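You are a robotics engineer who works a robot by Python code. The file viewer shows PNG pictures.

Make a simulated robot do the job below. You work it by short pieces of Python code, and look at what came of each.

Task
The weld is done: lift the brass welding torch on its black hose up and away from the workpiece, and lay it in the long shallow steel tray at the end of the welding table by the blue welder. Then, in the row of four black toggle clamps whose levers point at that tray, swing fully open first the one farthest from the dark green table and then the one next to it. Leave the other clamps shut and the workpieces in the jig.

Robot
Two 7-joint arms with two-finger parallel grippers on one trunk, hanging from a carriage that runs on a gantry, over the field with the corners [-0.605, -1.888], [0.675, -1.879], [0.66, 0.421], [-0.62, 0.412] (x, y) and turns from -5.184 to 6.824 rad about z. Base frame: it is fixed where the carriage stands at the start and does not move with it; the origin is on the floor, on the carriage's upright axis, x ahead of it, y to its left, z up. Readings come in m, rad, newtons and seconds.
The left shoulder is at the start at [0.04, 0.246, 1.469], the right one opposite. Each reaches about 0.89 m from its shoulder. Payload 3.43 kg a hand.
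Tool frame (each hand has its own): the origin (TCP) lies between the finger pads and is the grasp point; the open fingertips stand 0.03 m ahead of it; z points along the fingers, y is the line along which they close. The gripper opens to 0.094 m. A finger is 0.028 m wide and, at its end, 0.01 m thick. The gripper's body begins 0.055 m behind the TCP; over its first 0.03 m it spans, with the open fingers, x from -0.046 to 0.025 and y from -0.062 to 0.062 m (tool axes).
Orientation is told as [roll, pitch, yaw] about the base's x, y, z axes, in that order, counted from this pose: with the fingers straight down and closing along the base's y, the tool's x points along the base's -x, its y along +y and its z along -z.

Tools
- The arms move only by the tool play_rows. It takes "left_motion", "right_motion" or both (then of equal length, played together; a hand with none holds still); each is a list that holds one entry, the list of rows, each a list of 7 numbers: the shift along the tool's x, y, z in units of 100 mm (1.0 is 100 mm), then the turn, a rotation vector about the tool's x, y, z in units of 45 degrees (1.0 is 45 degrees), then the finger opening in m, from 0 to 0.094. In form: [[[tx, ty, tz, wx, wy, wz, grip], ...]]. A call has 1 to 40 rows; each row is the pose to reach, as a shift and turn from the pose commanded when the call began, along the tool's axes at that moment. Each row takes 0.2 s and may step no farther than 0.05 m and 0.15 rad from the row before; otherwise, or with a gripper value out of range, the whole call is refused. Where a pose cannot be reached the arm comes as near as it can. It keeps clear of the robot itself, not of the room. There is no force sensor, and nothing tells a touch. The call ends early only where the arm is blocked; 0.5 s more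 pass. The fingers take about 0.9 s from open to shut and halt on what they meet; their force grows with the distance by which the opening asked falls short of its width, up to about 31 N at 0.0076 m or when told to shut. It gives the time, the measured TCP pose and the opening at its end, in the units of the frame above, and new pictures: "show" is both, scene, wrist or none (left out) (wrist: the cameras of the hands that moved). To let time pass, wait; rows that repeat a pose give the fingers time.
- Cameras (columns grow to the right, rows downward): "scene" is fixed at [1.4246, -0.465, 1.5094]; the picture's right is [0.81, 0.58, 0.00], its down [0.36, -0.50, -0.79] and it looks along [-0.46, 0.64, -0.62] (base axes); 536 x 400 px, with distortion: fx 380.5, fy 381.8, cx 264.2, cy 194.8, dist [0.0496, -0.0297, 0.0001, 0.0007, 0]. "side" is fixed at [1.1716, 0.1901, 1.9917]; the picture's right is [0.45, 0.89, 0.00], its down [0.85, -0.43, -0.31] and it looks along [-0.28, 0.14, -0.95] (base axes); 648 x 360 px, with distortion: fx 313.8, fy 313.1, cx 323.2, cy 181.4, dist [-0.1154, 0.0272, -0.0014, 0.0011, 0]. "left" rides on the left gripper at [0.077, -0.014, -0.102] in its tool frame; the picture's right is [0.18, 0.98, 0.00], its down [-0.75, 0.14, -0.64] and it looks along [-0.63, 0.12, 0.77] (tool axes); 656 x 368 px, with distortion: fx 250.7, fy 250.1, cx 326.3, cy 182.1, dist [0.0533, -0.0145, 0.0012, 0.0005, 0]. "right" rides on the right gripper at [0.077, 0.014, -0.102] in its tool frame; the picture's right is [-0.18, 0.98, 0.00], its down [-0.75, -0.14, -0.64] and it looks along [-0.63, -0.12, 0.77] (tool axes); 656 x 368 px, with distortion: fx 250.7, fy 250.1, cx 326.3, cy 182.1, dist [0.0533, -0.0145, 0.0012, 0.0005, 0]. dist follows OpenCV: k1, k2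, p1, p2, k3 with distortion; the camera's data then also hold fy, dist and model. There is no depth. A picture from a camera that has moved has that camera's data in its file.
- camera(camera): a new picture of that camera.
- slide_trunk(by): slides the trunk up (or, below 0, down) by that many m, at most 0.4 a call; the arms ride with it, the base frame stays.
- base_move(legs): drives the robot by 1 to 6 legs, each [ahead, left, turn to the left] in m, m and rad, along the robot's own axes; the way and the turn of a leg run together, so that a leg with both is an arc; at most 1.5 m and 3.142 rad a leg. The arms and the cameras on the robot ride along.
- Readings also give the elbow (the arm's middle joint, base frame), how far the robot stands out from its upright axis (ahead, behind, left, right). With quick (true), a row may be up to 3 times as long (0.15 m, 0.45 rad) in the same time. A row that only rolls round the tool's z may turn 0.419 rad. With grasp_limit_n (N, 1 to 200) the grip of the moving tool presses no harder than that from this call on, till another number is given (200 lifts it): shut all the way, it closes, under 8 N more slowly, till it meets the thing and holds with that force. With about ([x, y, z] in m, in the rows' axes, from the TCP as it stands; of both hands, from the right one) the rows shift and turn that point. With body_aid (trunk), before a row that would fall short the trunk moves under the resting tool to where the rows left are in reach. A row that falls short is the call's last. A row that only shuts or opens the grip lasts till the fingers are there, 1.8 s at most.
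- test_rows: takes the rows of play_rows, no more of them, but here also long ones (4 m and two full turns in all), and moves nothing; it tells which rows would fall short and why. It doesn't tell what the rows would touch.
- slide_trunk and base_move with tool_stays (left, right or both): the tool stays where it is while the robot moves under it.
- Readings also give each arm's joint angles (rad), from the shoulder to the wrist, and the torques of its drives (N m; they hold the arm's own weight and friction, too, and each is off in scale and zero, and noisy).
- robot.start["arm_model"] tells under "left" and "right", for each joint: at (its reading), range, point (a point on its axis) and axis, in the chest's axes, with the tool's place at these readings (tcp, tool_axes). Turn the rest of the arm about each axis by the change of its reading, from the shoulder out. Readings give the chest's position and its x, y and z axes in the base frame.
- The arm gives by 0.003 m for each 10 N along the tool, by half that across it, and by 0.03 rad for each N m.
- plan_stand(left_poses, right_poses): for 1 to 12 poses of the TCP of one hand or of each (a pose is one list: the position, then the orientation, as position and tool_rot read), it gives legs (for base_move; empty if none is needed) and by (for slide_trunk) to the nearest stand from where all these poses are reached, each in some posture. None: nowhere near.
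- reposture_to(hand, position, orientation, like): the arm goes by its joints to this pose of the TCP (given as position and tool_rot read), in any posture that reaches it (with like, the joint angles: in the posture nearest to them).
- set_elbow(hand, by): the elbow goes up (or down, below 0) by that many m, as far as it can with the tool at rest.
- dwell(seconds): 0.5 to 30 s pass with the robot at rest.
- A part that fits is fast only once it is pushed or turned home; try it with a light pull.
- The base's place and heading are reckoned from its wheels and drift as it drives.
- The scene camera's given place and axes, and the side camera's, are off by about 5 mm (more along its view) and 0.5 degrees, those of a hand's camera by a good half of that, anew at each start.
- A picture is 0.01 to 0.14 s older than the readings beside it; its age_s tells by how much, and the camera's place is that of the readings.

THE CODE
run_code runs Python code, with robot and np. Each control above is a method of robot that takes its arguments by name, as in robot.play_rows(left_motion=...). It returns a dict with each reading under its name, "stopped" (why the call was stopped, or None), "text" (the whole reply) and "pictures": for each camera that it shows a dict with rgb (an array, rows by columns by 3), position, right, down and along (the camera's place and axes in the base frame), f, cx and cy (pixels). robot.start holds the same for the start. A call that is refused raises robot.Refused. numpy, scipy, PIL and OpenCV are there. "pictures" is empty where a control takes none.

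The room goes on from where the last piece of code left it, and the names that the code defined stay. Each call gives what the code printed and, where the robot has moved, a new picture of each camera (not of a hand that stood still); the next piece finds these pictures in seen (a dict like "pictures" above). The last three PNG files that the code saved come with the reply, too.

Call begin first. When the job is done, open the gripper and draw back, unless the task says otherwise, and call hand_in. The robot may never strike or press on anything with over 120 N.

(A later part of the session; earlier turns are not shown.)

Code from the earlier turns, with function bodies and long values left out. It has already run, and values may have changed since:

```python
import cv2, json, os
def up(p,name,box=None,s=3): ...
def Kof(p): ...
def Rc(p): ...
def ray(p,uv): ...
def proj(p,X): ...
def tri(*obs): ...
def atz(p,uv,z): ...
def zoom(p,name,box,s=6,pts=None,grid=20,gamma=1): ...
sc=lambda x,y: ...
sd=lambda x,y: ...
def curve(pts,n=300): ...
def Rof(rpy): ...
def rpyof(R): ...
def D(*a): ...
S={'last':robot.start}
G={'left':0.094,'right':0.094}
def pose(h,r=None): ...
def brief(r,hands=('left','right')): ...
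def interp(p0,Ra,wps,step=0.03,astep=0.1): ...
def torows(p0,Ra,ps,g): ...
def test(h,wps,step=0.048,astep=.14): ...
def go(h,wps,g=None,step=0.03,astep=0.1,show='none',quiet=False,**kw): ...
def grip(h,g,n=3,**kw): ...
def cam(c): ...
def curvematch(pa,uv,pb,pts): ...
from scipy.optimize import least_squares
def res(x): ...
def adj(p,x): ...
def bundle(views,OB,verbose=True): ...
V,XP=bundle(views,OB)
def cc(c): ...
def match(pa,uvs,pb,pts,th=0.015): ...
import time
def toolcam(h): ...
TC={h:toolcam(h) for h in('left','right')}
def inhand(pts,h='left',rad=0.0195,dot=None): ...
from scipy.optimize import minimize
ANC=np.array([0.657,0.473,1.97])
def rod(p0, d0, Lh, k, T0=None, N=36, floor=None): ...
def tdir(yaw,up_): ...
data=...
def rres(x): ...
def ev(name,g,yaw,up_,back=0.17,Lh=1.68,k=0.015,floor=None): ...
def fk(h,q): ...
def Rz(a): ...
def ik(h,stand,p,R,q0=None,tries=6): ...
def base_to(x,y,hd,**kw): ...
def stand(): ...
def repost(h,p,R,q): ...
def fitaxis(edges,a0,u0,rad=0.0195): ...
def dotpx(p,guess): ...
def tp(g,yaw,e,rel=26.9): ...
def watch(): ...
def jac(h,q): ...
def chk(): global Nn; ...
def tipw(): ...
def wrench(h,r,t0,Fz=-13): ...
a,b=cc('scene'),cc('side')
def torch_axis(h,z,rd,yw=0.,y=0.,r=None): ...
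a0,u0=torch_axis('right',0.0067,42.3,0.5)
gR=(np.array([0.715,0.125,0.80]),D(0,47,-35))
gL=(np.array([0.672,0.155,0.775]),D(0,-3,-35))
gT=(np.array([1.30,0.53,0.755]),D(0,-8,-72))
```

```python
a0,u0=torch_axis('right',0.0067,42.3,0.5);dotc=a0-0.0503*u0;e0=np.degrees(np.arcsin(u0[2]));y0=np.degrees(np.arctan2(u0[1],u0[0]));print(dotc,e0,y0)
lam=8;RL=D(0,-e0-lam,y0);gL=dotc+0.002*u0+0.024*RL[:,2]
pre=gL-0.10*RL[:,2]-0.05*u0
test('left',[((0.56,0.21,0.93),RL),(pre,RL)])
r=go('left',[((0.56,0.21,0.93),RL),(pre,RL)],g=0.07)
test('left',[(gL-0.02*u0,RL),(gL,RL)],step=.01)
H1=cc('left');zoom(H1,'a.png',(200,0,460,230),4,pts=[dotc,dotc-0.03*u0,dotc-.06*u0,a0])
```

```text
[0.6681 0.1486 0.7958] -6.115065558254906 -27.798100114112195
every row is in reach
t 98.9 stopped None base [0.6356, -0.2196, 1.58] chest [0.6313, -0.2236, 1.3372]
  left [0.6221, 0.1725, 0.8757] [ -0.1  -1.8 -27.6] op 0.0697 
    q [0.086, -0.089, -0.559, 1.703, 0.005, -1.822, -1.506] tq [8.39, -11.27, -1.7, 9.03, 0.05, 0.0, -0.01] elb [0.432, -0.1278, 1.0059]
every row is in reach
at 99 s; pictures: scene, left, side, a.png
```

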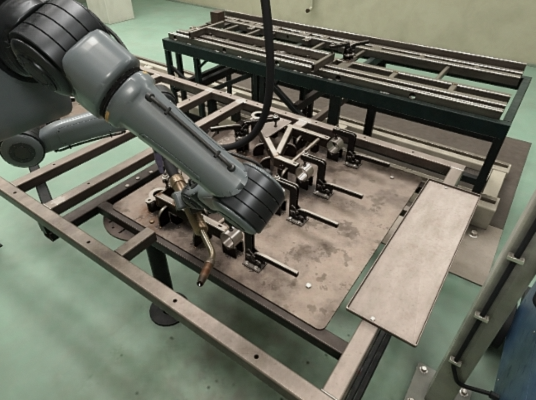

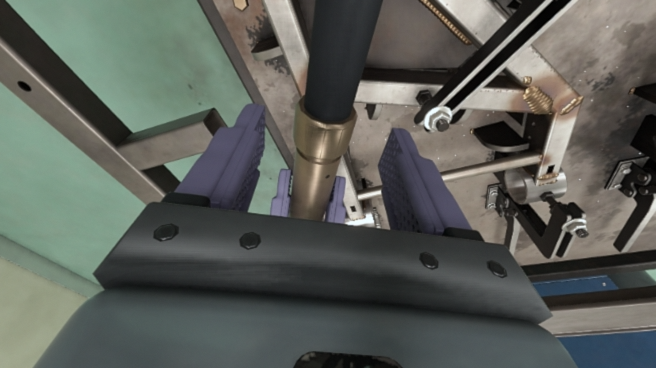

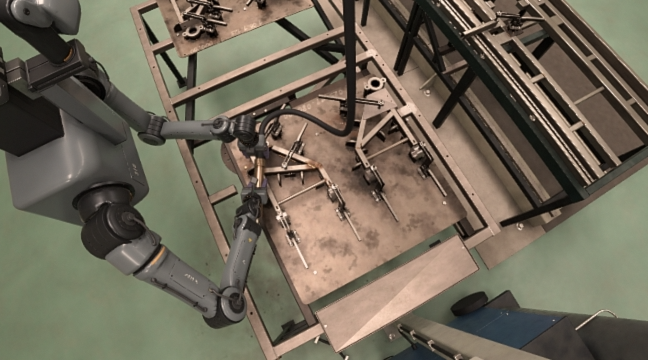

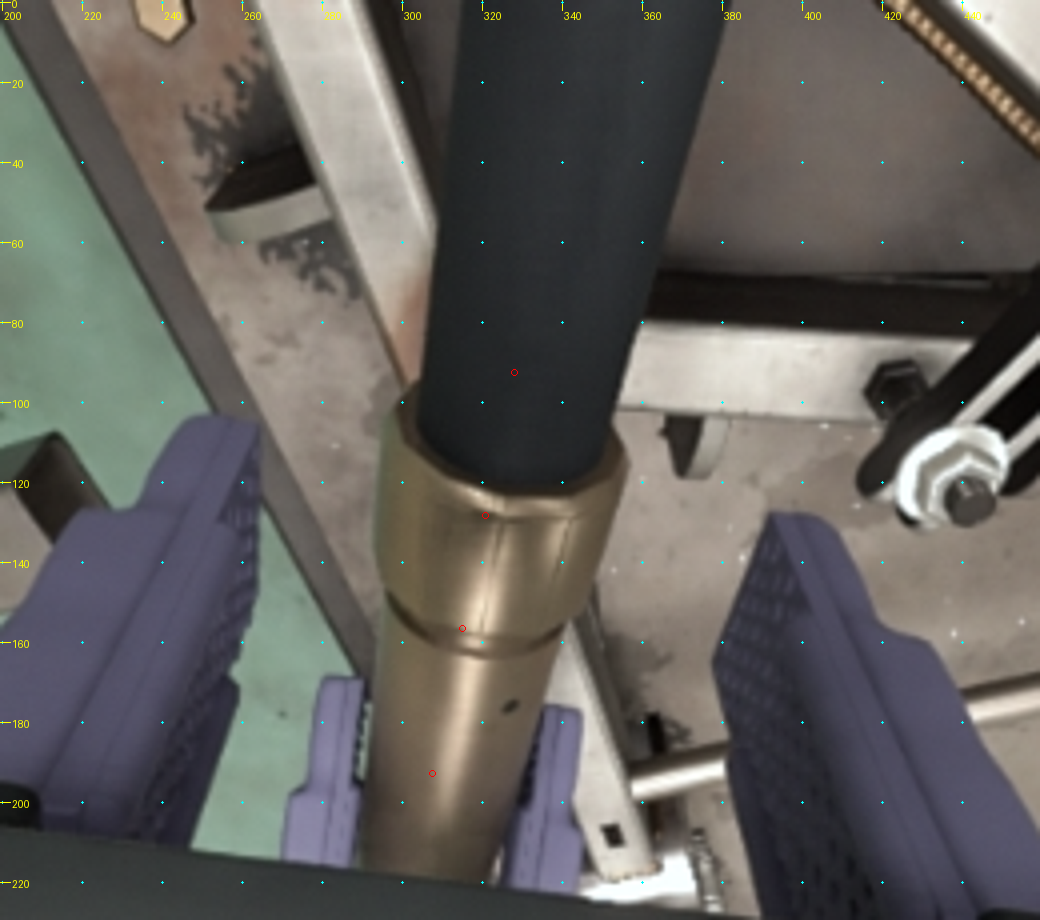

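```python
gL=gL+0.0017*RL[:,1]
r=go('left',[(gL-0.008*u0-0.05*RL[:,2],RL),(gL-0.003*u0-0.01*RL[:,2],RL)],g=0.066,step=.01)
H2=cc('left');zoom(H2,'a.png',(200,0,460,230),4,pts=[dotc,dotc-0.03*u0,dotc-.06*u0,a0]);chk();zoom(Nn,'b.png',(200,0,460,230),4)
```

```text
t 101.8 stopped None base [0.6356, -0.2197, 1.58] chest [0.6312, -0.2237, 1.3372]
  left [0.6696, 0.152, 0.7828] [ -0.1  -1.8 -27.6] op 0.0658 
    q [0.093, -0.113, -0.668, 1.419, 0.012, -1.557, -1.401] tq [7.6, -12.31, -1.26, 9.07, -0.03, 0.06, -0.08] elb [0.4427, -0.1299, 1.0092]
dot [326.8655  44.2515] tip/sr [ 0.9491 -0.0891  0.7361] [0.5492 0.2201 0.8459]
at 102 s; pictures: scene, left, side, a.png, b.png
```

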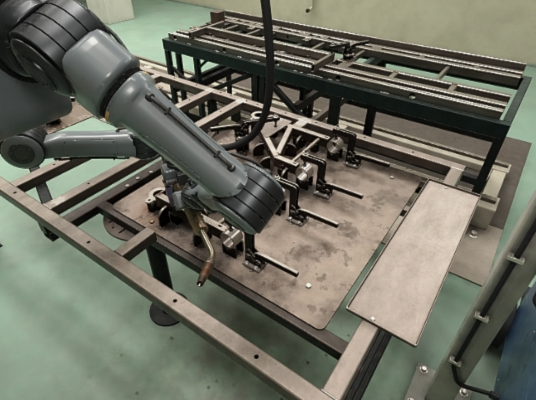

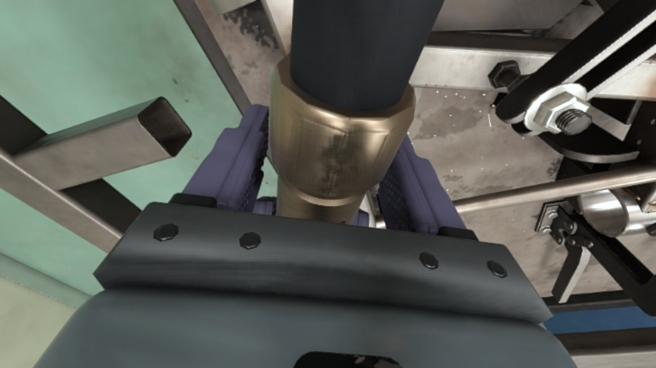

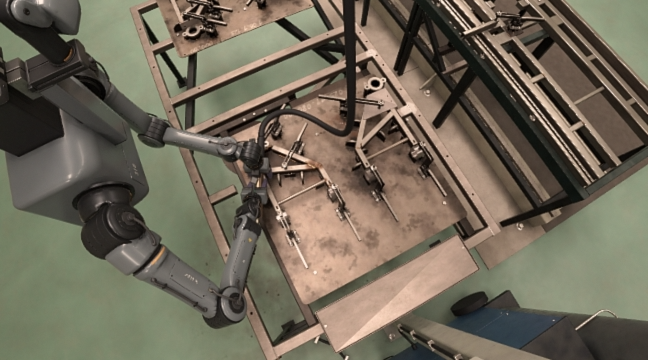

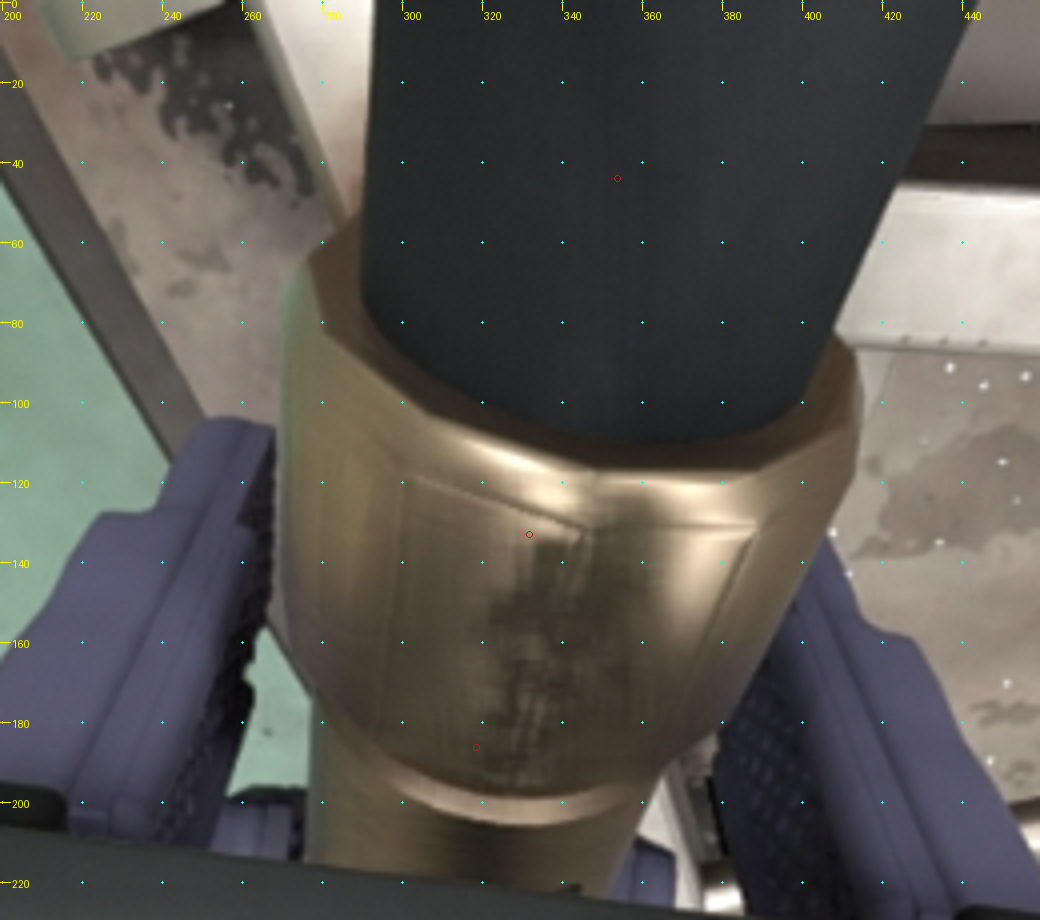

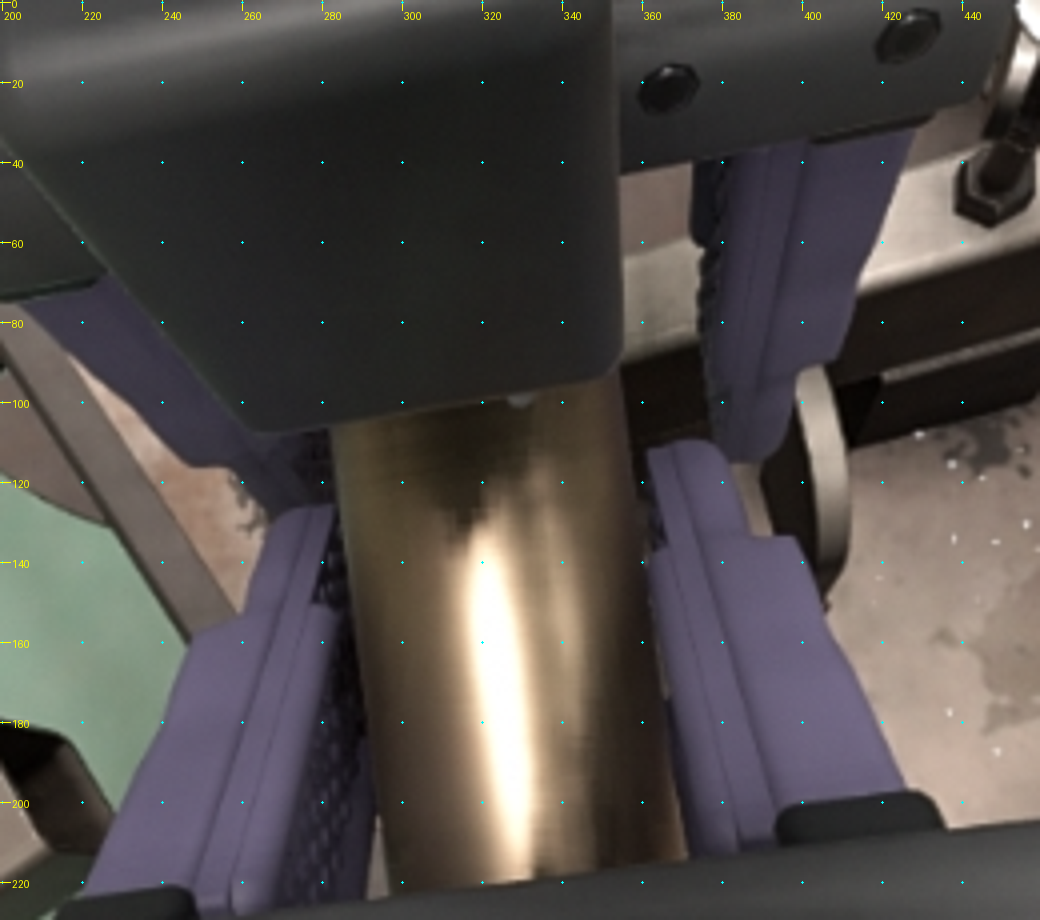

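```python
def inhand2(pts,h,rd,rad=0.0195):
    p=TC[h]
    def res(x):
        a=np.array([0,x[0],x[1]]);u=np.array([1,0,np.tan(np.radians(rd))]);u/=np.linalg.norm(u);o=[]
        for uv in pts:
            c,d=ray(p,uv);n=np.cross(d,u);n/=np.linalg.norm(n);o.append(abs(n@(a-c))-rad)
        return o
    f=least_squares(res,[0,-.01]);print(f.x,np.array(f.fun));return f.x
x=inhand2([(277.5,182),(276,213),(364,196),(351,222)],'left',-8)
p,R=pose('left');gL2=p+RL@np.array([0,np.clip(x[0],-.003,.003),np.clip(x[1]+0.023,0,0.011)])
r=go('left',[(gL2,RL)],step=.004)
r=grip('left',0.0,n=4);brief(r,('right',))
H3=cc('left');zoom(H3,'a.png',(200,0,480,230),4);zoom(cc('right'),'b.png',(200,0,460,230),4)
```

```text
[-0.0022 -0.0124] [ 0.0001 -0.0001  0.0002 -0.0002]
t 102.7 stopped None base [0.6356, -0.2197, 1.58] chest [0.6312, -0.2237, 1.3372]
  left [0.6699, 0.1483, 0.7732] [  0.4  -1.9 -28.1] op 0.0658 
    q [0.084, -0.11, -0.667, 1.403, 0.005, -1.525, -1.405] tq [7.2, -11.87, -1.51, 9.18, -0.02, 0.08, -0.07] elb [0.4446, -0.1318, 1.0064]
t 104.3 stopped None base [0.6356, -0.2196, 1.58] chest [0.6313, -0.2237, 1.3372]
  left [0.67, 0.1481, 0.773] [  0.2  -2.1 -27.9] op 0.0424 
    q [0.082, -0.112, -0.665, 1.403, 0.005, -1.525, -1.401] tq [6.43, -12.55, -1.75, 8.54, -0.07, -0.23, -0.08] elb [0.4446, -0.1318, 1.0064]
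t 104.3 stopped None base [0.6356, -0.2196, 1.58] chest [0.6313, -0.2237, 1.3372]
  right [0.7168, 0.1228, 0.7953] [  0.1  48.6 -27. ] op 0.0427 
    q [0.394, 0.874, -1.393, 1.812, -0.112, -0.209, -2.503] tq [17.75, 2.54, 12.45, 7.82, 1.66, 2.98, -0.29] elb [1.1173, -0.0787, 1.1178]
at 104 s; pictures: scene, left, side, a.png, b.png
```

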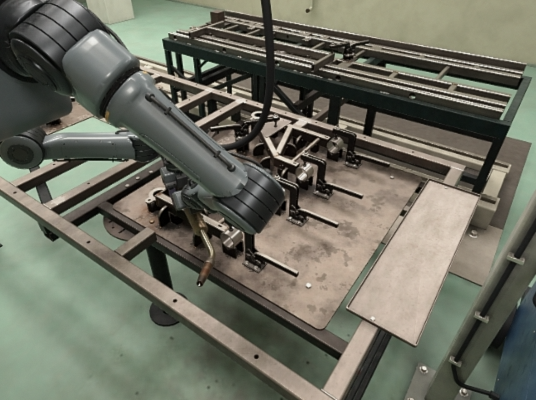

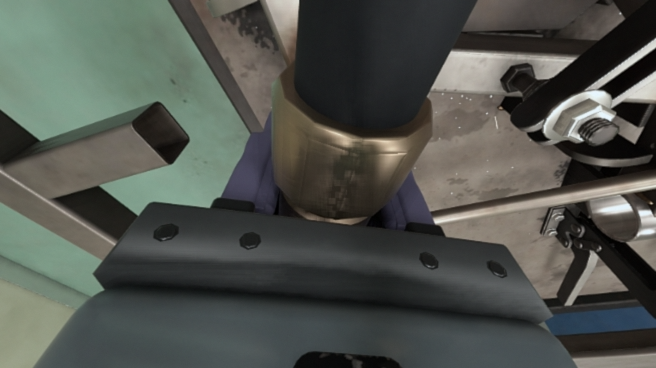

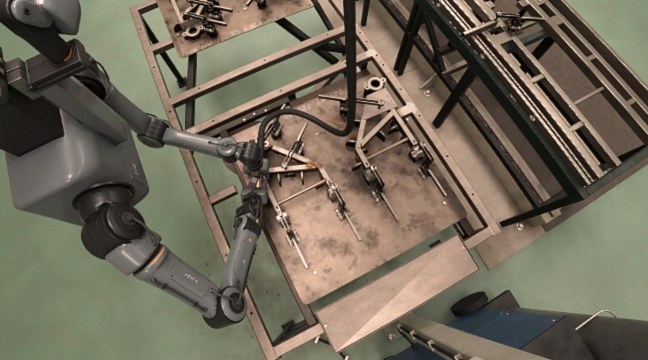

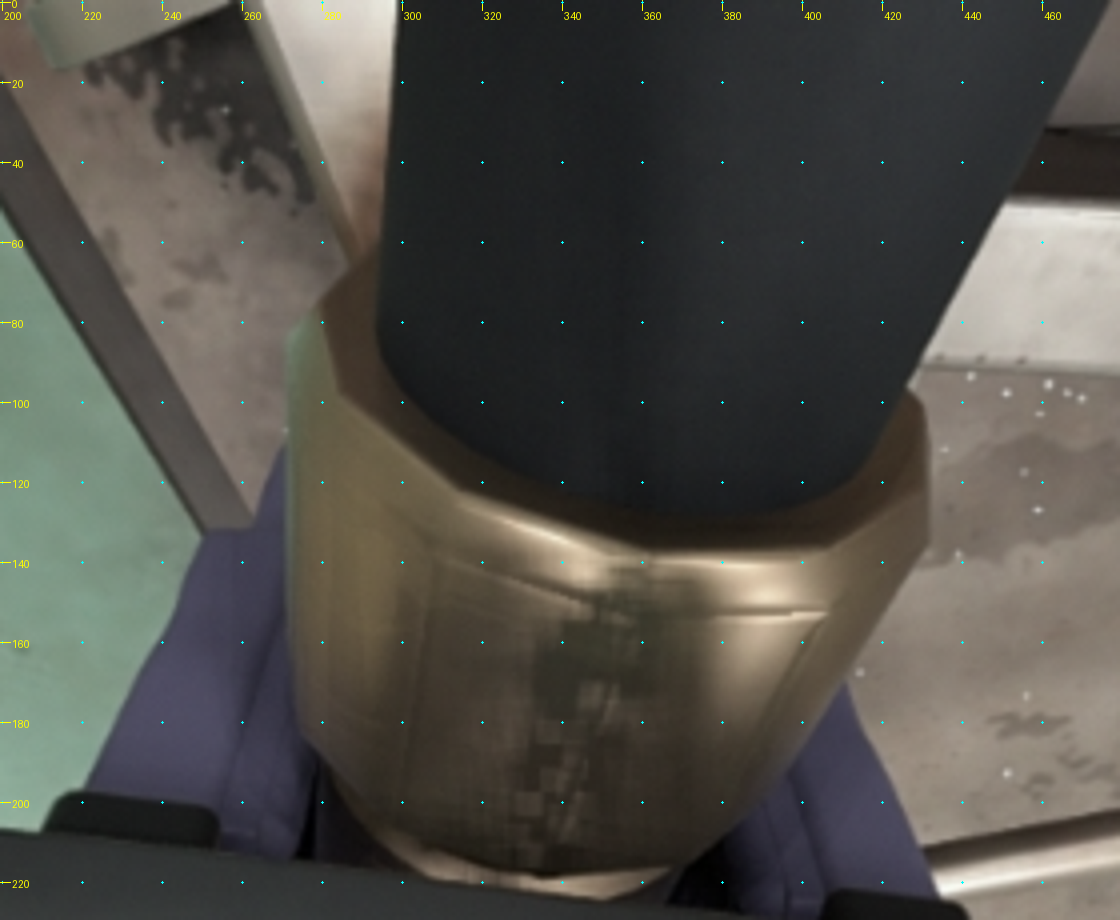

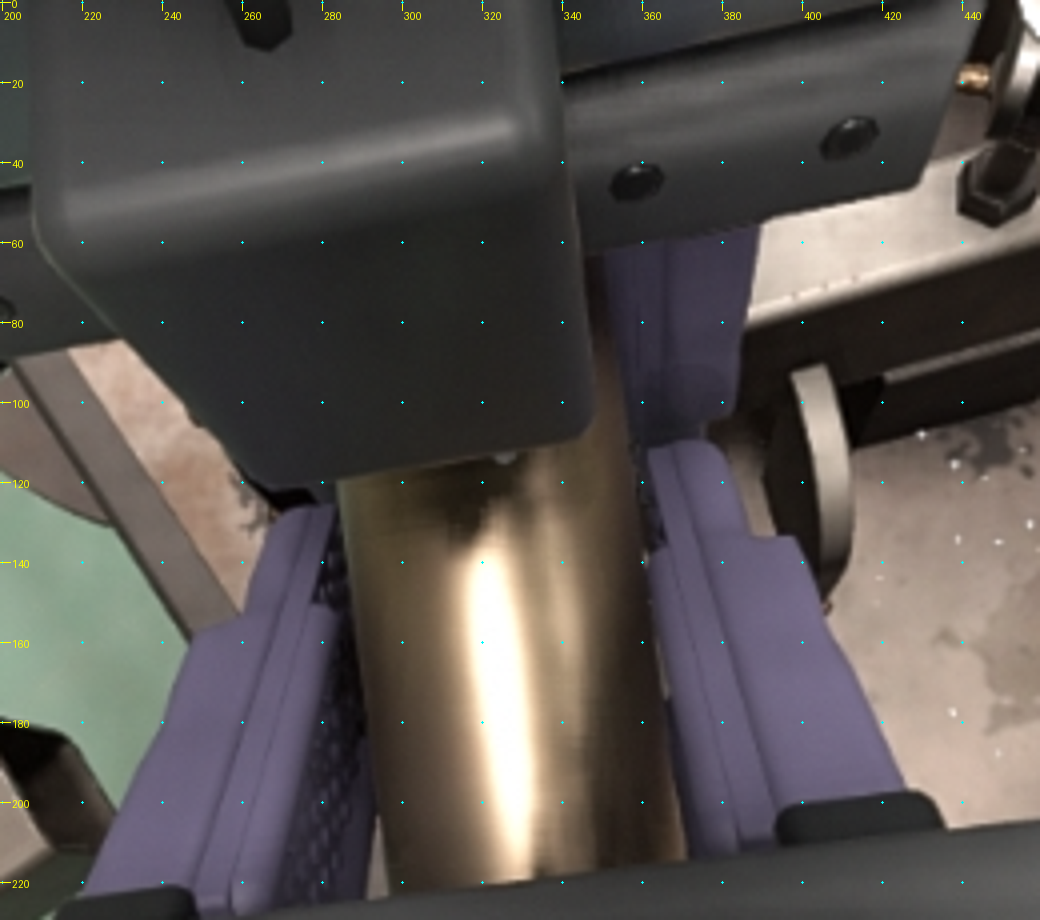

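```python
def along_of(h,uv,z,rd,rad):
    a=np.array([0,0,z]);u=np.array([1,0,np.tan(np.radians(rd))]);u/=np.linalg.norm(u);c,d=ray(TC[h],uv)
    ts=np.linspace(0.02,.2,2000);P=c+ts[:,None]*d-a;dd=np.linalg.norm(P-np.outer(P@u,u),axis=1);i=np.argmax(dd<rad);return P[i]@u
print('collar front',along_of('left',(337,219),-0.023,-8,0.0235),'collar rear',along_of('left',(361,137),-0.023,-8,0.022),'handle end',along_of('left',(337,222),-0.023,-8,0.0195))
def shift(ref,now,box=(300,105,420,165)):
    f=lambda p:cv2.Laplacian(cv2.GaussianBlur(p['rgb'].astype(np.float32).mean(2),(0,0),2),cv2.CV_32F)
    a,b=f(ref),f(now);t=a[box[1]:box[3],box[0]:box[2]];m=cv2.matchTemplate(b[:225,230:490],t,cv2.TM_CCOEFF_NORMED);j,i=np.unravel_index(m.argmax(),m.shape)
    return int(i+230-box[0]),int(j-box[1]),round(float(m.max()),2)
rows=[[0,0,0,0,0,0,g] for g in(0.036,0.040,0.044,0.048,0.056,0.066,0.066)];G['right']=0.066
r=robot.play_rows(right_motion=[rows]);brief(r)
H4=cc('left');print(shift(H3,H4));zoom(H4,'a.png',(200,0,480,230),4)
```

```text
collar front 0.02163032272602466 collar rear 0.05115107488170323 handle end 0.013930059813438606
t 106.9 stopped None base [0.6356, -0.2196, 1.58] chest [0.6313, -0.2239, 1.3372]
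  left [0.6678, 0.1481, 0.7693] [  0.2  -1.7 -28. ] op 0.0424 
    q [0.089, -0.11, -0.672, 1.388, 0.007, -1.515, -1.4] tq [11.45, -18.19, -1.44, 12.96, 0.02, 0.09, 0.01] elb [0.4397, -0.1294, 1.0062]
  right [0.7176, 0.1225, 0.7959] [ -0.2  48.6 -26.8] op 0.066 
    q [0.398, 0.874, -1.393, 1.81, -0.12, -0.202, -2.501] tq [12.74, 4.07, 8.22, 4.51, 0.67, 1.15, 0.02] elb [1.1173, -0.0787, 1.1178]
(0, 17, 0.82)
at 107 s; pictures: scene, right, left, side, a.png
```

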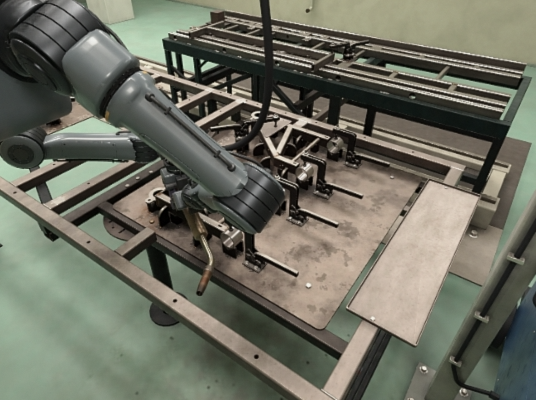

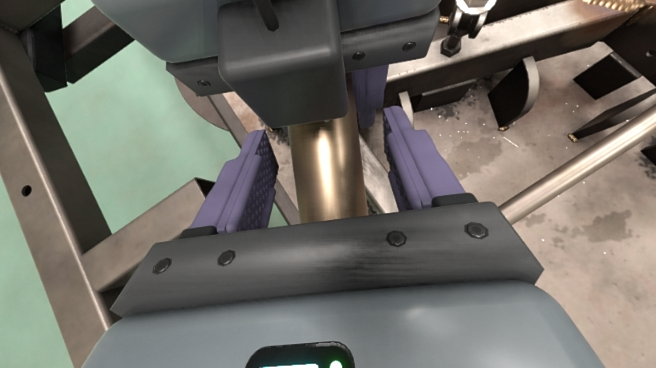

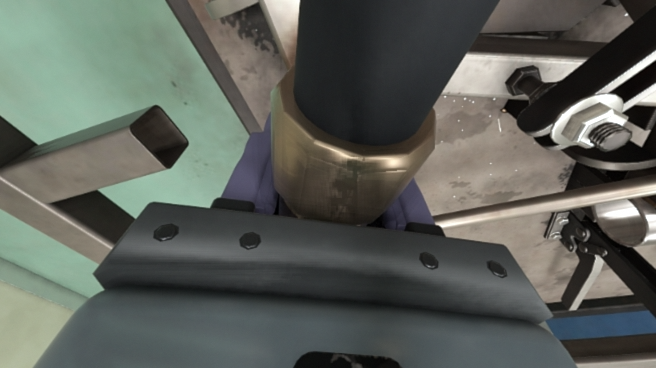

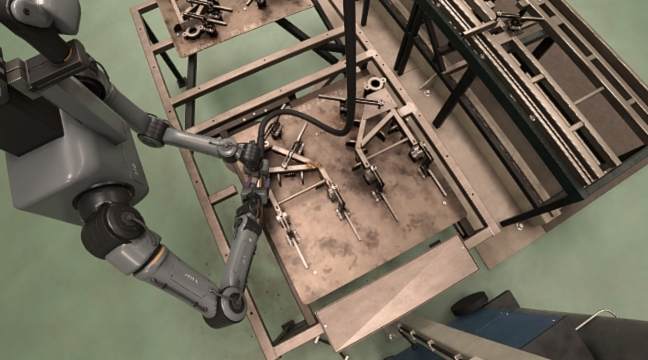

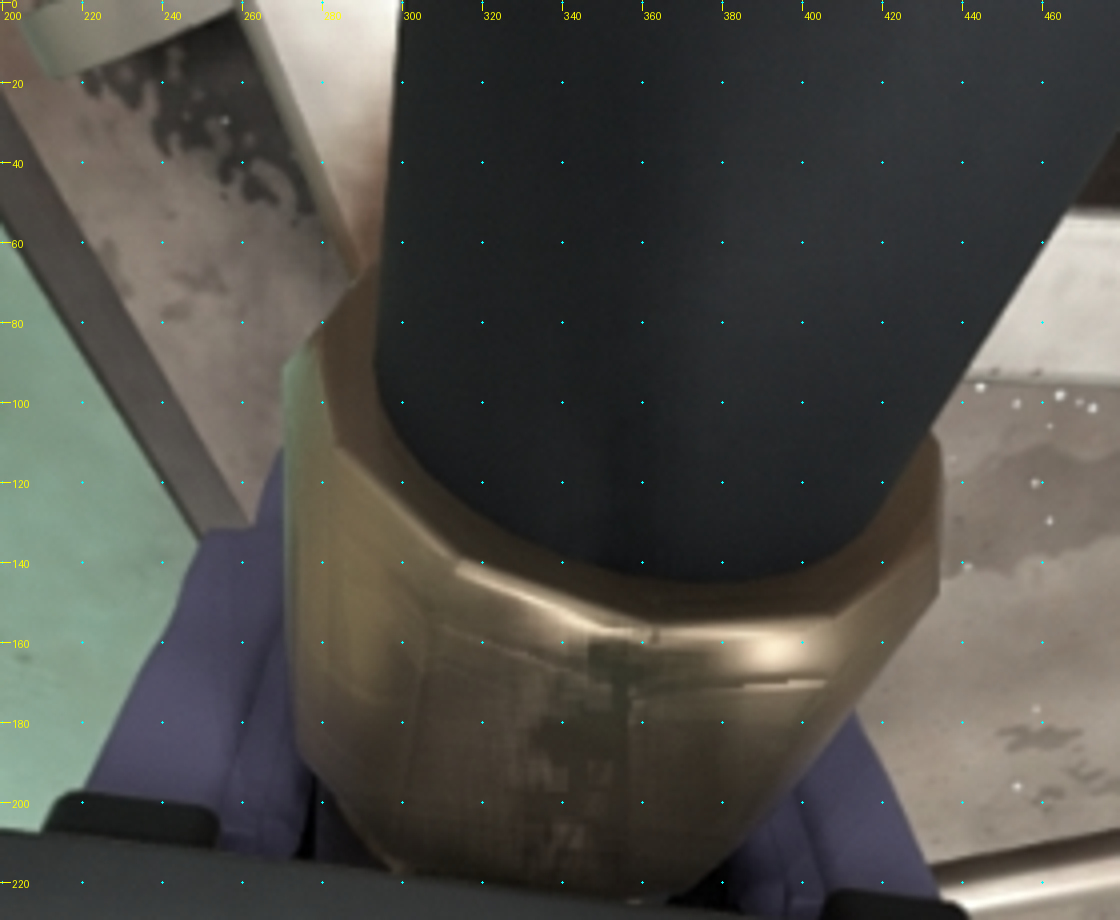

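```python
p,R=pose('right')
r=go('right',[(p-0.05*R[:,2]+[0,0,0.03],R),(p-0.14*R[:,2]+[0.03,-0.03,0.08],R)],step=.015)
r=go('right',[((0.95,0.0,1.08),D(0,40,-27))],g=0.094)
def lchk(save=True):
    global Hn
    Hn=cc('left');print('shift',shift(H4,Hn,(300,125,420,180)))
lchk()
r=go('left',[((0.668,0.148,0.83),D(0,-3,-30)),((0.68,0.14,0.90),D(0,-5,-42))],step=.008,astep=.03);lchk()
a,b=cc('scene'),cc('side');zoom(a,'a.png',(100,20,330,280),4,gamma=.7);zoom(b,'b.png',(200,20,400,280),4,gamma=.7)
```

```text
t 110.6 stopped None base [0.6356, -0.2197, 1.58] chest [0.6313, -0.2239, 1.3372]
  right [0.8404, 0.0459, 0.9672] [ -0.2  48.6 -26.9] op 0.066 
    q [0.363, 1.581, -1.326, 2.417, -0.094, -0.101, -2.381] tq [6.36, 7.8, 7.07, 3.33, 0.85, 1.13, -0.07] elb [1.2164, -0.1579, 1.3164]
!! 0.10724182952561 t: 111.7
left_position: [0.6675, 0.1482, 0.7692]
left_tool_rot: [0.004, -0.03, -0.49]
left_opening: 0.0424
left_joint angles: [0.086, -0.115, -0.682, 1.379, 0.082, -1.508, -1.464]
left_joint torques: [10.97, -18.27, -1.21, 13.13, -0.01, 0.04, -0.03]
left_elbow: [0.4428, -0.1321, 1.0118]
right_position: [0.8786, 0.0302, 1.0059]
right_tool_rot: [-0.002, 0.795, -0.47]
right_opening: 0.0942
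right_joint angles: [0.565, 1.785, -1.459, 2.505, -0.166, -0.014, -2.332]
right_joint torques: [4.02, 8.13, 7.52, 2.98, 0.77, 0.96, 0.06]
right_elbow: [1.217, -0.1955, 1.3789]
right hand out of reach, approached as far as the arm can: row 3 (row 3: joint 4 at its end (1 is at the shoulder); short by 0.026 m and 0.017 rad)
right joints allow a turn about the tool's z of: [5.236, -0.524]
trunk travel left (down, up): [-0.491, 0.29]
robot x, y, heading: [0.6356, -0.2196, 1.58]
stands out: [0.426, 0.094, 0.31, 0.655]
chest position: [0.6309, -0.2228, 1.3402]
chest axes: [[-0.0105, 0.9999, -0.0005], [-0.9999, -0.0105, 0.0002], [0.0002, 0.0005, 1.0]]
t 111.7 stopped None base [0.6356, -0.2196, 1.58] chest [0.6309, -0.2228, 1.3402]
  right [0.8786, 0.0302, 1.0059] [ -0.1  45.6 -26.9] op 0.0942 
    q [0.565, 1.785, -1.459, 2.505, -0.166, -0.014, -2.332] tq [4.02, 8.13, 7.52, 2.98, 0.77, 0.96, 0.06] elb [1.217, -0.1955, 1.3789]
shift (0, 0, 1.0)
t 116.1 stopped None base [0.6356, -0.2197, 1.58] chest [0.632, -0.222, 1.3374]
  left [0.6798, 0.1415, 0.9043] [ -0.5  -5.7 -41.5] op 0.0424 
    q [0.098, -0.159, -0.679, 1.71, 0.117, -1.901, -1.726] tq [11.33, -19.81, -2.8, 13.44, -0.39, 0.27, -0.46] elb [0.4544, -0.1248, 1.0115]
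shift (-1, 0, 0.9)
at 117 s; pictures: scene, right, left, side, a.png, b.png
```

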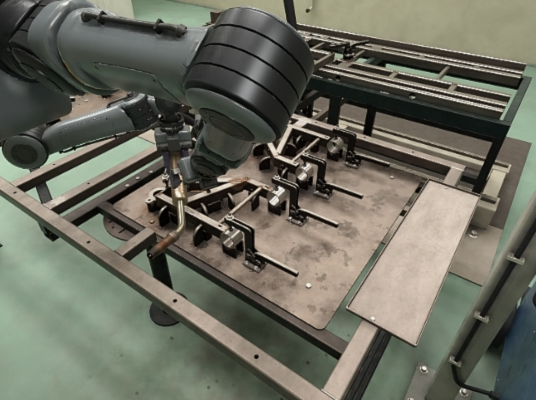

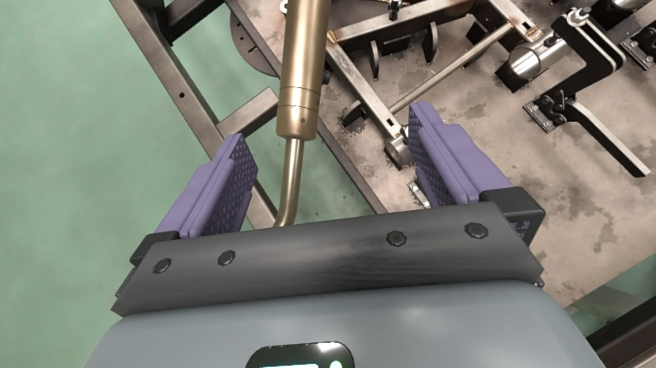

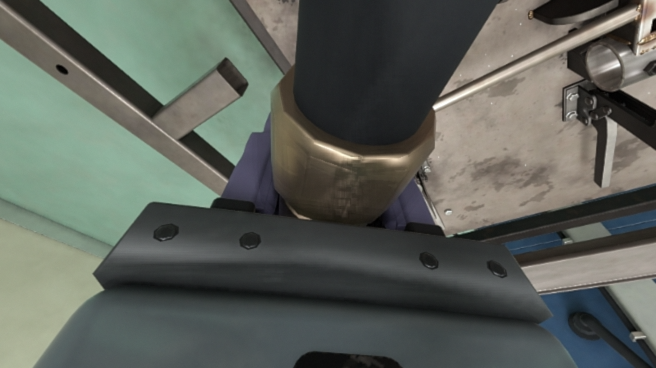

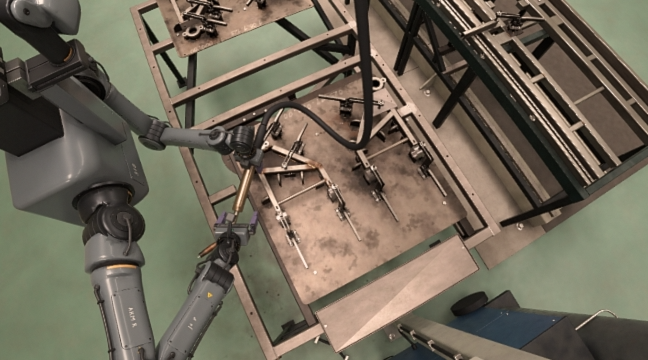

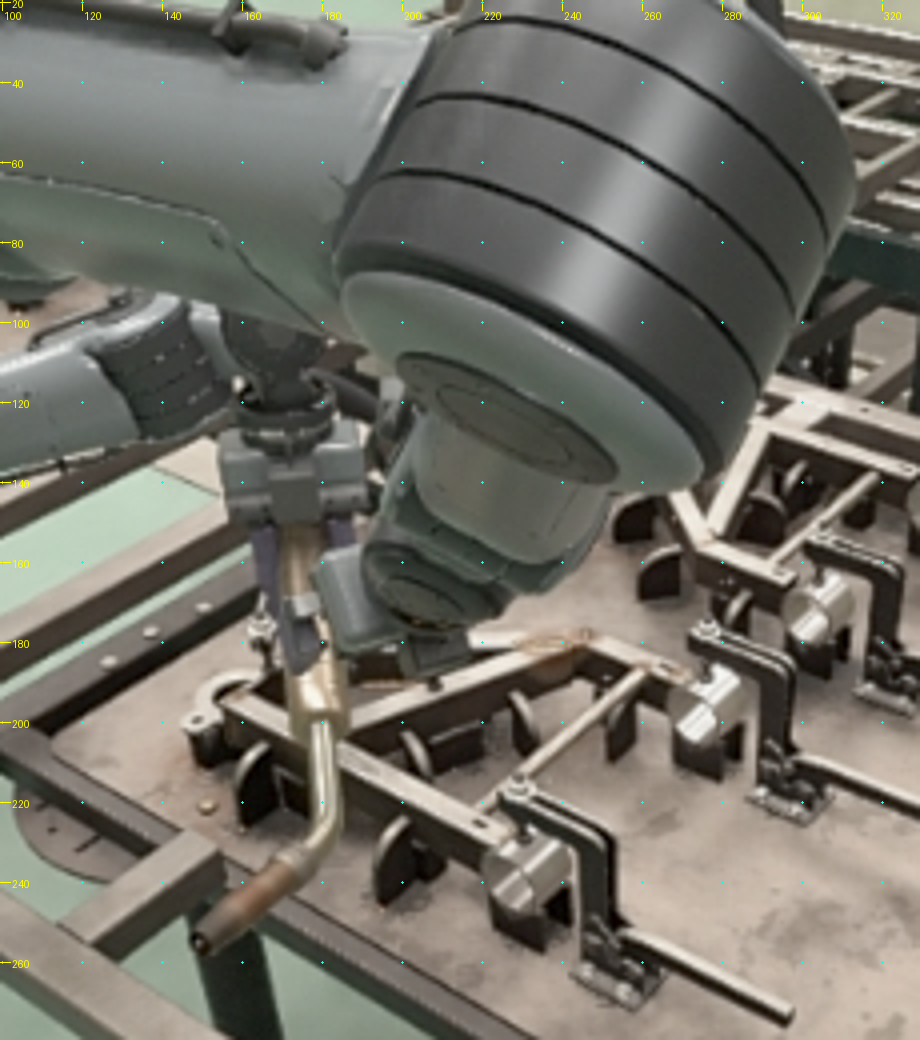

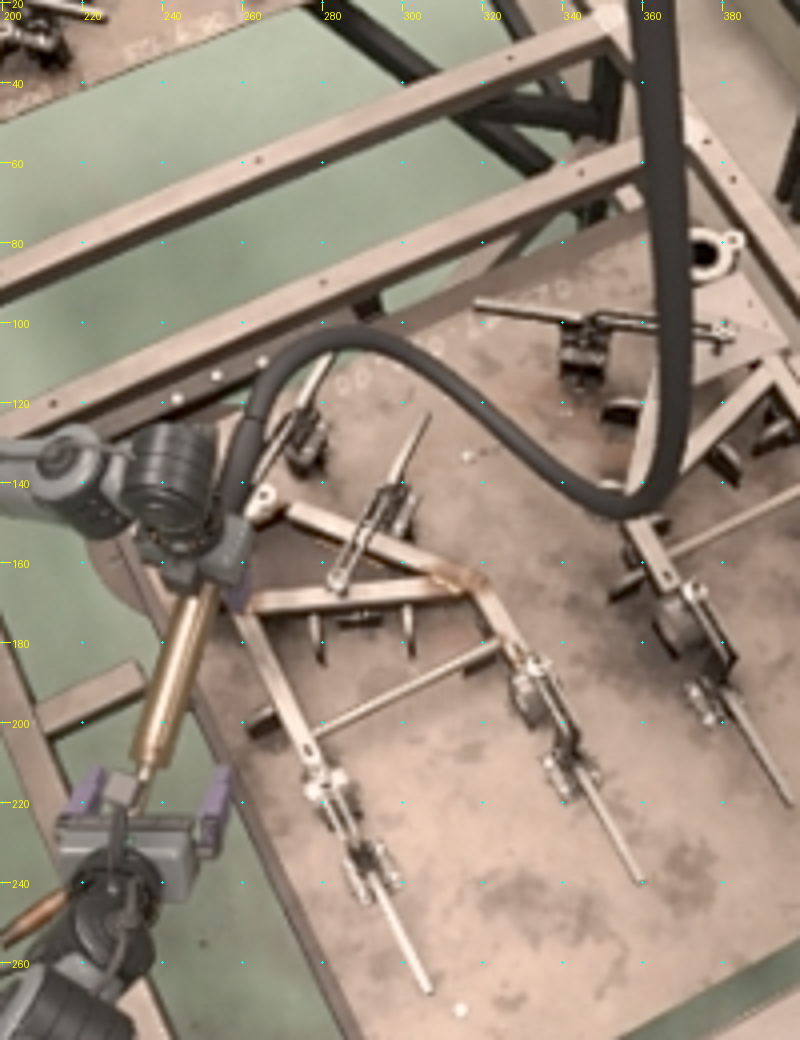

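```python
wp=[((0.95,0.12,1.03),D(0,40,-27)),((1.10,0.15,1.08),D(0,15,0))]
t=test('right',wp)
if 'every row' in t['text']:
    r=go('right',wp);lchk()
    pk=(np.array([1.08,0.17,1.10]),D(0,-60,75))
    q,e,m,el,wr=ik('right',stand(),*pk,q0=[-0.274,0.567,0.028,2.3,-0.19,-0.937,0.71],tries=1);print(q,e,m,el)
```

```text
every row is in reach
t 120.5 stopped None base [0.6356, -0.2196, 1.58] chest [0.6299, -0.2226, 1.3359]
  right [1.0977, 0.1494, 1.078] [ 0.1 15.2  0.1] op 0.0942 
    q [-0.297, 2.253, -0.323, 1.977, -0.539, 0.574, -2.491] tq [13.97, 10.17, 8.59, -3.53, 0.09, 0.42, 0.06] elb [1.1421, -0.0914, 1.5229]
shift (-1, 0, 0.9)
[-0.4852  0.4197  0.7522  2.4669 -0.9048 -0.8398  1.2065] 0.006833884273752741 0.04634320089875299 [ 1.0343 -0.2989  1.0592]
at 120 s; pictures: scene, right, side
```

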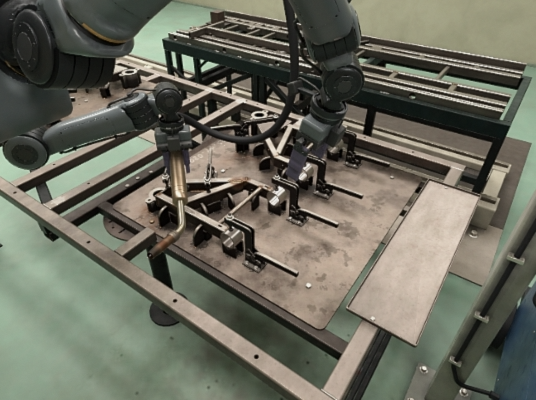

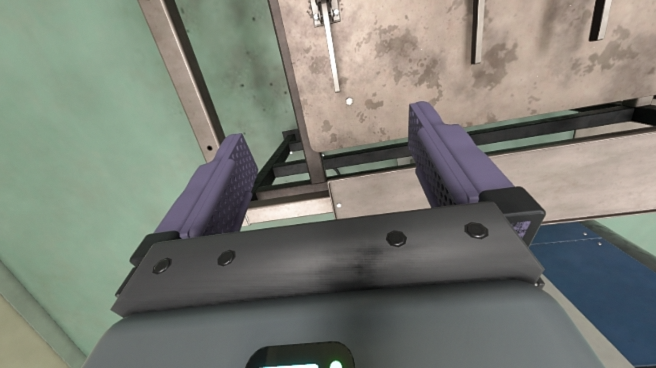

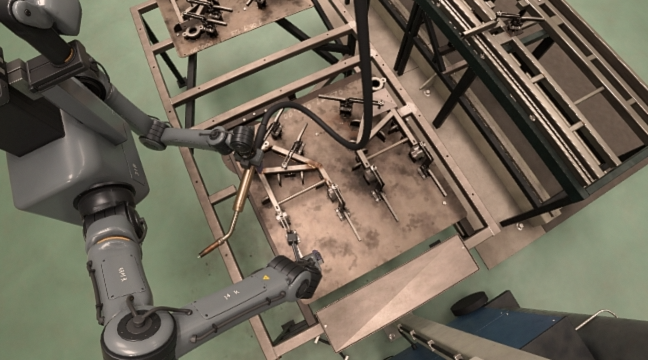

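```python
a,b=cc('scene'),cc('side');zoom(a,'a.png',(150,0,330,160),6,gamma=.6,grid=10)
match(a,[(190,121),(200,129),(215,135),(235,137),(255,134),(272,125),(285,110),(293,88),(295,50)],b,[(262,125),(266,113),(275,106),(287,103),(299,107),(314,117),(330,131),(344,142),(355,146),(364,140),(368,120),(367,70),(362,20)])
```

```text
(190, 121) [(24, [0.489, 0.388, 0.876], 0.0012)]
(200, 129) [(30, [0.498, 0.423, 0.832], 0.0013)]
(215, 135) [(39, [0.541, 0.457, 0.805], 0.0014), (139, [-0.173, 1.199, 0.238], 0.0012)]
(235, 137) [(49, [0.617, 0.481, 0.811], 0.0002), (121, [0.192, 0.979, 0.444], 0.0014)]
(255, 134) [(59, [0.699, 0.496, 0.843], 0.0004), (104, [0.466, 0.801, 0.632], 0.0003)]
(272, 125) [(66, [0.764, 0.504, 0.896], 0.0009), (91, [0.646, 0.677, 0.786], 0.0011)]
(285, 110) [(73, [0.804, 0.522, 0.955], 0.0003), (81, [0.766, 0.581, 0.921], 0.0002)]
(293, 88) [(77, [0.828, 0.521, 1.036], 0.0024)]
(295, 50) [(70, [0.883, 0.435, 1.182], 0.0003), (85, [0.837, 0.51, 1.155], 0.0001)]
at 120 s; pictures: a.png
```

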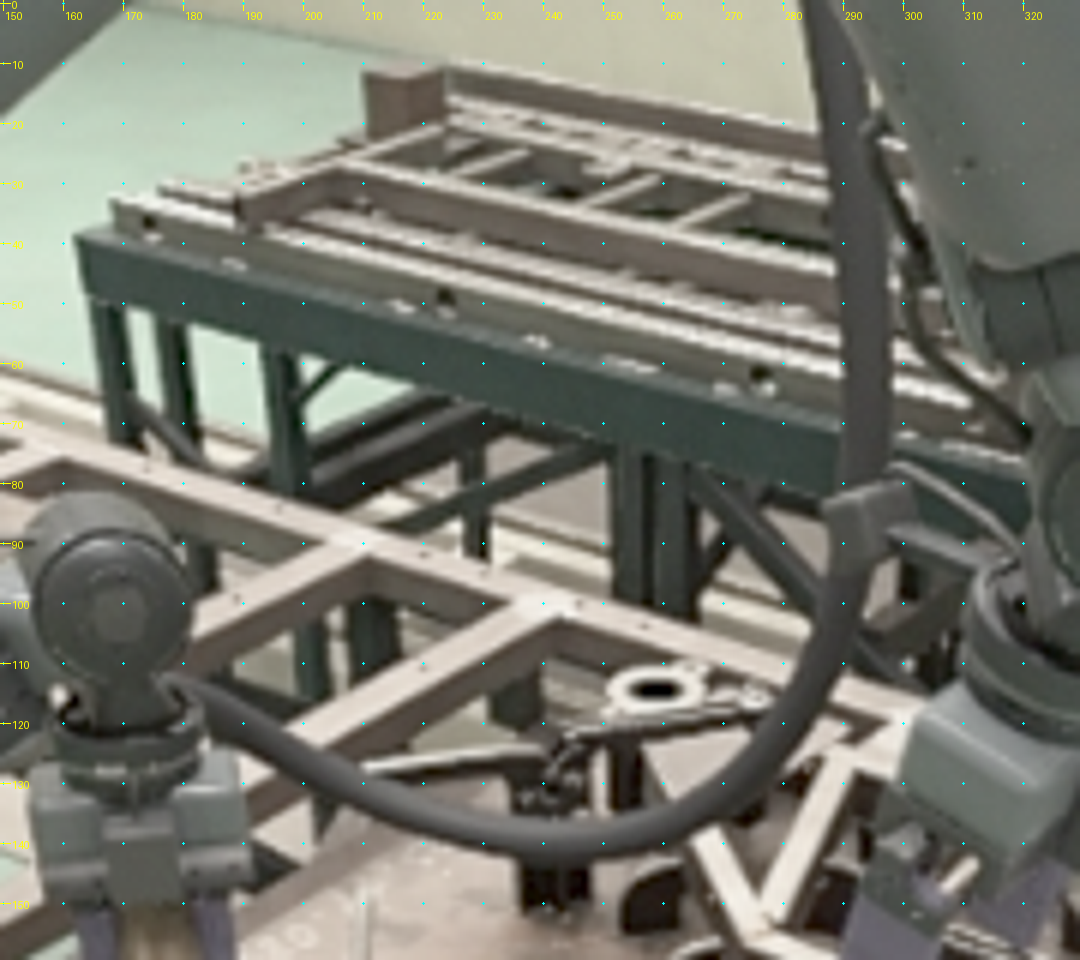

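```python
tipN=tri((a,(150.3,255)),(b,(199,256.3)));print('tip',tipN,'front',tri((a,(179.7,200)),(b,(236.3,210))))
def holo(tt,m0):
    m=m0
    for i in range(len(tt)-1):
        x,y=tt[i],tt[i+1];m=m-(y@m)/(1+x@y)*(x+y)
    return np.arctan2(m[1],m[0])
def rod2(p0,d0,m0,Lh,k,gj,phi0,T0=None,N=30,floor=None,ref=None,anc=ANC):
    l=Lh/N
    if T0 is None: T0=rod(p0,d0,Lh,k,N=N,floor=floor)[1]
    def Phi(tt,near): return (holo(tt,m0)-phi0-near+np.pi)%(2*np.pi)-np.pi+near
    near=Phi(np.vstack([d0,T0,[0,0,1]]),0 if ref is None else ref)
    def E(x,pen):
        v=x.reshape(N,3);n=np.linalg.norm(v,axis=1)[:,None];t=v/n
        tt=np.vstack([d0,t,[0,0,1]]);dt=np.diff(tt,axis=0);wt=np.ones((N+1,1));wt[0]=wt[-1]=2
        e=k/(2*l)*np.sum(wt*dt**2);gd=k/l*wt*dt;g=gd[:-1]-gd[1:]
        ph=Phi(tt,near);kb=np.cross(tt[:-1],tt[1:])/(1+np.sum(tt[:-1]*tt[1:],1))[:,None]
        e+=k*gj/(2*Lh)*ph**2;g=g+SG*k*gj/Lh*ph*(kb[:-1]+kb[1:])
        P=p0+l*np.cumsum(t,axis=0);gP=np.zeros((N,3));e+=l*P[:,2].sum();gP[:,2]+=l
        r=P[-1]-anc;e+=pen/2*r@r;gP[-1]+=pen*r
        if floor is not None:
            f=np.minimum(P[:,2]-floor,0);e+=50*(f**2).sum();gP[:,2]+=100*f
        g=g+l*np.cumsum(gP[::-1],axis=0)[::-1]
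        g=(g-t*np.sum(g*t,1)[:,None])/n
        return e,g.ravel()
    if S.get('gradcheck'):
        x=T0.ravel();dx=np.random.randn(len(x))*1e-6;print((E(x+dx,0)[0]-E(x-dx,0)[0])/2,E(x,0)[1]@dx)
    x=minimize(E,T0.ravel(),args=(200,),jac=True,method='L-BFGS-B',options=dict(maxiter=1500,ftol=1e-13,gtol=1e-7)).x
    t=x.reshape(N,3);t=t/np.linalg.norm(t,axis=1)[:,None];P=np.vstack([p0,p0+l*np.cumsum(t,axis=0)])
    ph=Phi(np.vstack([d0,t,[0,0,1]]),near)
    F=-200*(P[-1]-anc)-[0,0,Lh];M=2*k/l*np.cross(d0,t[0])-k*gj/Lh*ph*(d0+t[0])/(1+d0@t[0])
    return P,t,F,M,ph
S['gradcheck']=1
for SG in(1,-1):
    u=tdir(-41.5,11.7);m0=np.cross([0,0,1],u);m0/=np.linalg.norm(m0);rod2(np.array([.3,.5,1.]),-u,m0,1.68,.015,5,1.0)
S['gradcheck']=0
```

```text
tip (array([ 0.9111, -0.1526,  0.9197]), [0.001, 0.001]) front (array([0.8133, 0.0243, 0.9047]), [0.0008, 0.0008])
-1.9577878207499566e-08 2.0028062123047512e-07
5.392340640675286e-08 5.392340645657713e-08
at 120 s; pictures: none, as the robot has not moved
```

```python
SG=-1
def mvec(u,rho):
    t=np.cross([0,0,1],u);t/=np.linalg.norm(t);n=np.cross(u,t);r=np.radians(rho);return -t*np.cos(r)+n*np.sin(r)
sc_now=np.array([(181,114),(190,120.5),(200,127),(215,134),(235,139),(255,137.5),(272,128),(285,111),(292,90),(293,50),(290,20)],float)
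sd_now=np.array([(262,125),(266,113),(275,106),(287,103),(299,107),(314,117),(330,131),(344,142),(355,146),(364,140),(368,120),(367,70),(362,20)],float)
DS=[(data[0][0]-0.177*data[0][1],data[0][1],9,data[0][2],data[0][3]),(data[1][0]-0.177*data[1][1],data[1][1],9,data[1][2],data[1][3]),(np.array([0.6783,0.143,0.927])-0.139*tdir(-41.3,-7),tdir(-41.3,-7),29,sc_now,sd_now)]
def rr(x,show=False):
    o=[]
    for p0,u,rho,aa,bb in DS:
        P,t,F,M,ph=rod2(p0,-u,mvec(u,rho),x[0],x[1],x[2],x[3],N=24,ref=x[4]);c=curve(np.vstack([p0+.04*u,P]),400);oo=[]
        for p,uv in((V['Sc'],aa),(V['Sd'],bb)):
            q=proj(p,c[:330]);oo+=list(np.min(np.linalg.norm(q[None]-uv[:,None],axis=2),1))
        o+=oo
        if show: print(np.sqrt(np.mean(np.square(oo))).round(1),'ph',round(ph,2),'F',F.round(2),'M',M.round(3),'zmin',P[:,2].min().round(3))
    return np.array(o)
t0=time.time();best=[]
for phi0 in np.arange(0,6.28,1.05):
    for k in(0.015,0.03):
        x=[1.68,k,0.8,phi0,0];best.append((np.sqrt((rr(x)**2).mean()),*x))
best.sort();print(np.array(best),time.time()-t0);rr(best[0][1:],True);
```

```text
[[14.8009  1.68    0.015   0.8     0.      0.    ]
 [16.9033  1.68    0.015   0.8     1.05    0.    ]
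 [19.1543  1.68    0.015   0.8     2.1     0.    ]
 [21.6431  1.68    0.015   0.8     3.15    0.    ]
 [24.6162  1.68    0.03    0.8     0.      0.    ]
 [24.6399  1.68    0.015   0.8     4.2     0.    ]
 [24.8799  1.68    0.015   0.8     5.25    0.    ]
 [27.9766  1.68    0.03    0.8     1.05    0.    ]
 [31.3195  1.68    0.03    0.8     2.1     0.    ]
 [34.1891  1.68    0.03    0.8     5.25    0.    ]
 [34.61    1.68    0.03    0.8     3.15    0.    ]
 [35.3122  1.68    0.03    0.8     4.2     0.    ]] 2.7197511196136475
4.6 ph 1.06 F [ 0.02 -0.11 -0.31] M [-0.026 -0.072 -0.05 ] zmin 0.786
6.9 ph 0.16 F [-0.01 -0.16 -0.27] M [-0.053 -0.08  -0.059] zmin 0.808
22.8 ph 2.16 F [-0.06 -0.17 -0.44] M [-0.053 -0.081 -0.016] zmin 0.818
at 120 s; pictures: none, as the robot has not moved
```

```python
outs=[]
for phi0,ref in [(0,1),(-1,2),(-2,3),(-3,4),(2,-1),(-4,5)]:
    f=least_squares(lambda x:rr([x[0],np.exp(x[1]),x[2],x[3],ref]),[1.68,np.log(.015),0.8,phi0],diff_step=None,x_scale=[.05,.3,.3,.5],max_nfev=15,jac=lambda x:np.array([(rr([*( (x+d)[:1]),np.exp((x+d)[1]),(x+d)[2],(x+d)[3],ref])-rr([x[0],np.exp(x[1]),x[2],x[3],ref]))/d.sum() for d in np.diag([.005,.03,.03,.04])]).T)
    x=[f.x[0],np.exp(f.x[1]),f.x[2],f.x[3],ref];outs.append((np.sqrt(np.mean(f.fun**2)),*x));print(np.array(outs[-1]))
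outs.sort();HX=outs[0][1:];rr(HX,True);
```

```text
[6.4648 1.7365 0.0267 4.4887 0.1128 1.    ]
[6.4656 1.7362 0.0267 4.4463 0.1036 2.    ]
[6.4646 1.7363 0.0267 4.493  0.1133 3.    ]
[ 6.5829  1.7398  0.0302  3.7021 -0.1608  4.    ]
[ 8.7591  1.7609  0.0151  2.014   0.1654 -1.    ]
[ 9.4945  1.7764  0.0245  1.3004 -1.6071  5.    ]
2.9 ph 0.66 F [-0.04 -0.07 -0.22] M [-0.021 -0.136 -0.062] zmin 0.764
6.2 ph 0.19 F [-0.05 -0.21 -0.27] M [-0.063 -0.119 -0.092] zmin 0.811
8.6 ph 1.12 F [-0.21 -0.03 -0.23] M [-0.035 -0.152 -0.03 ] zmin 0.786
at 120 s; pictures: none, as the robot has not moved
```

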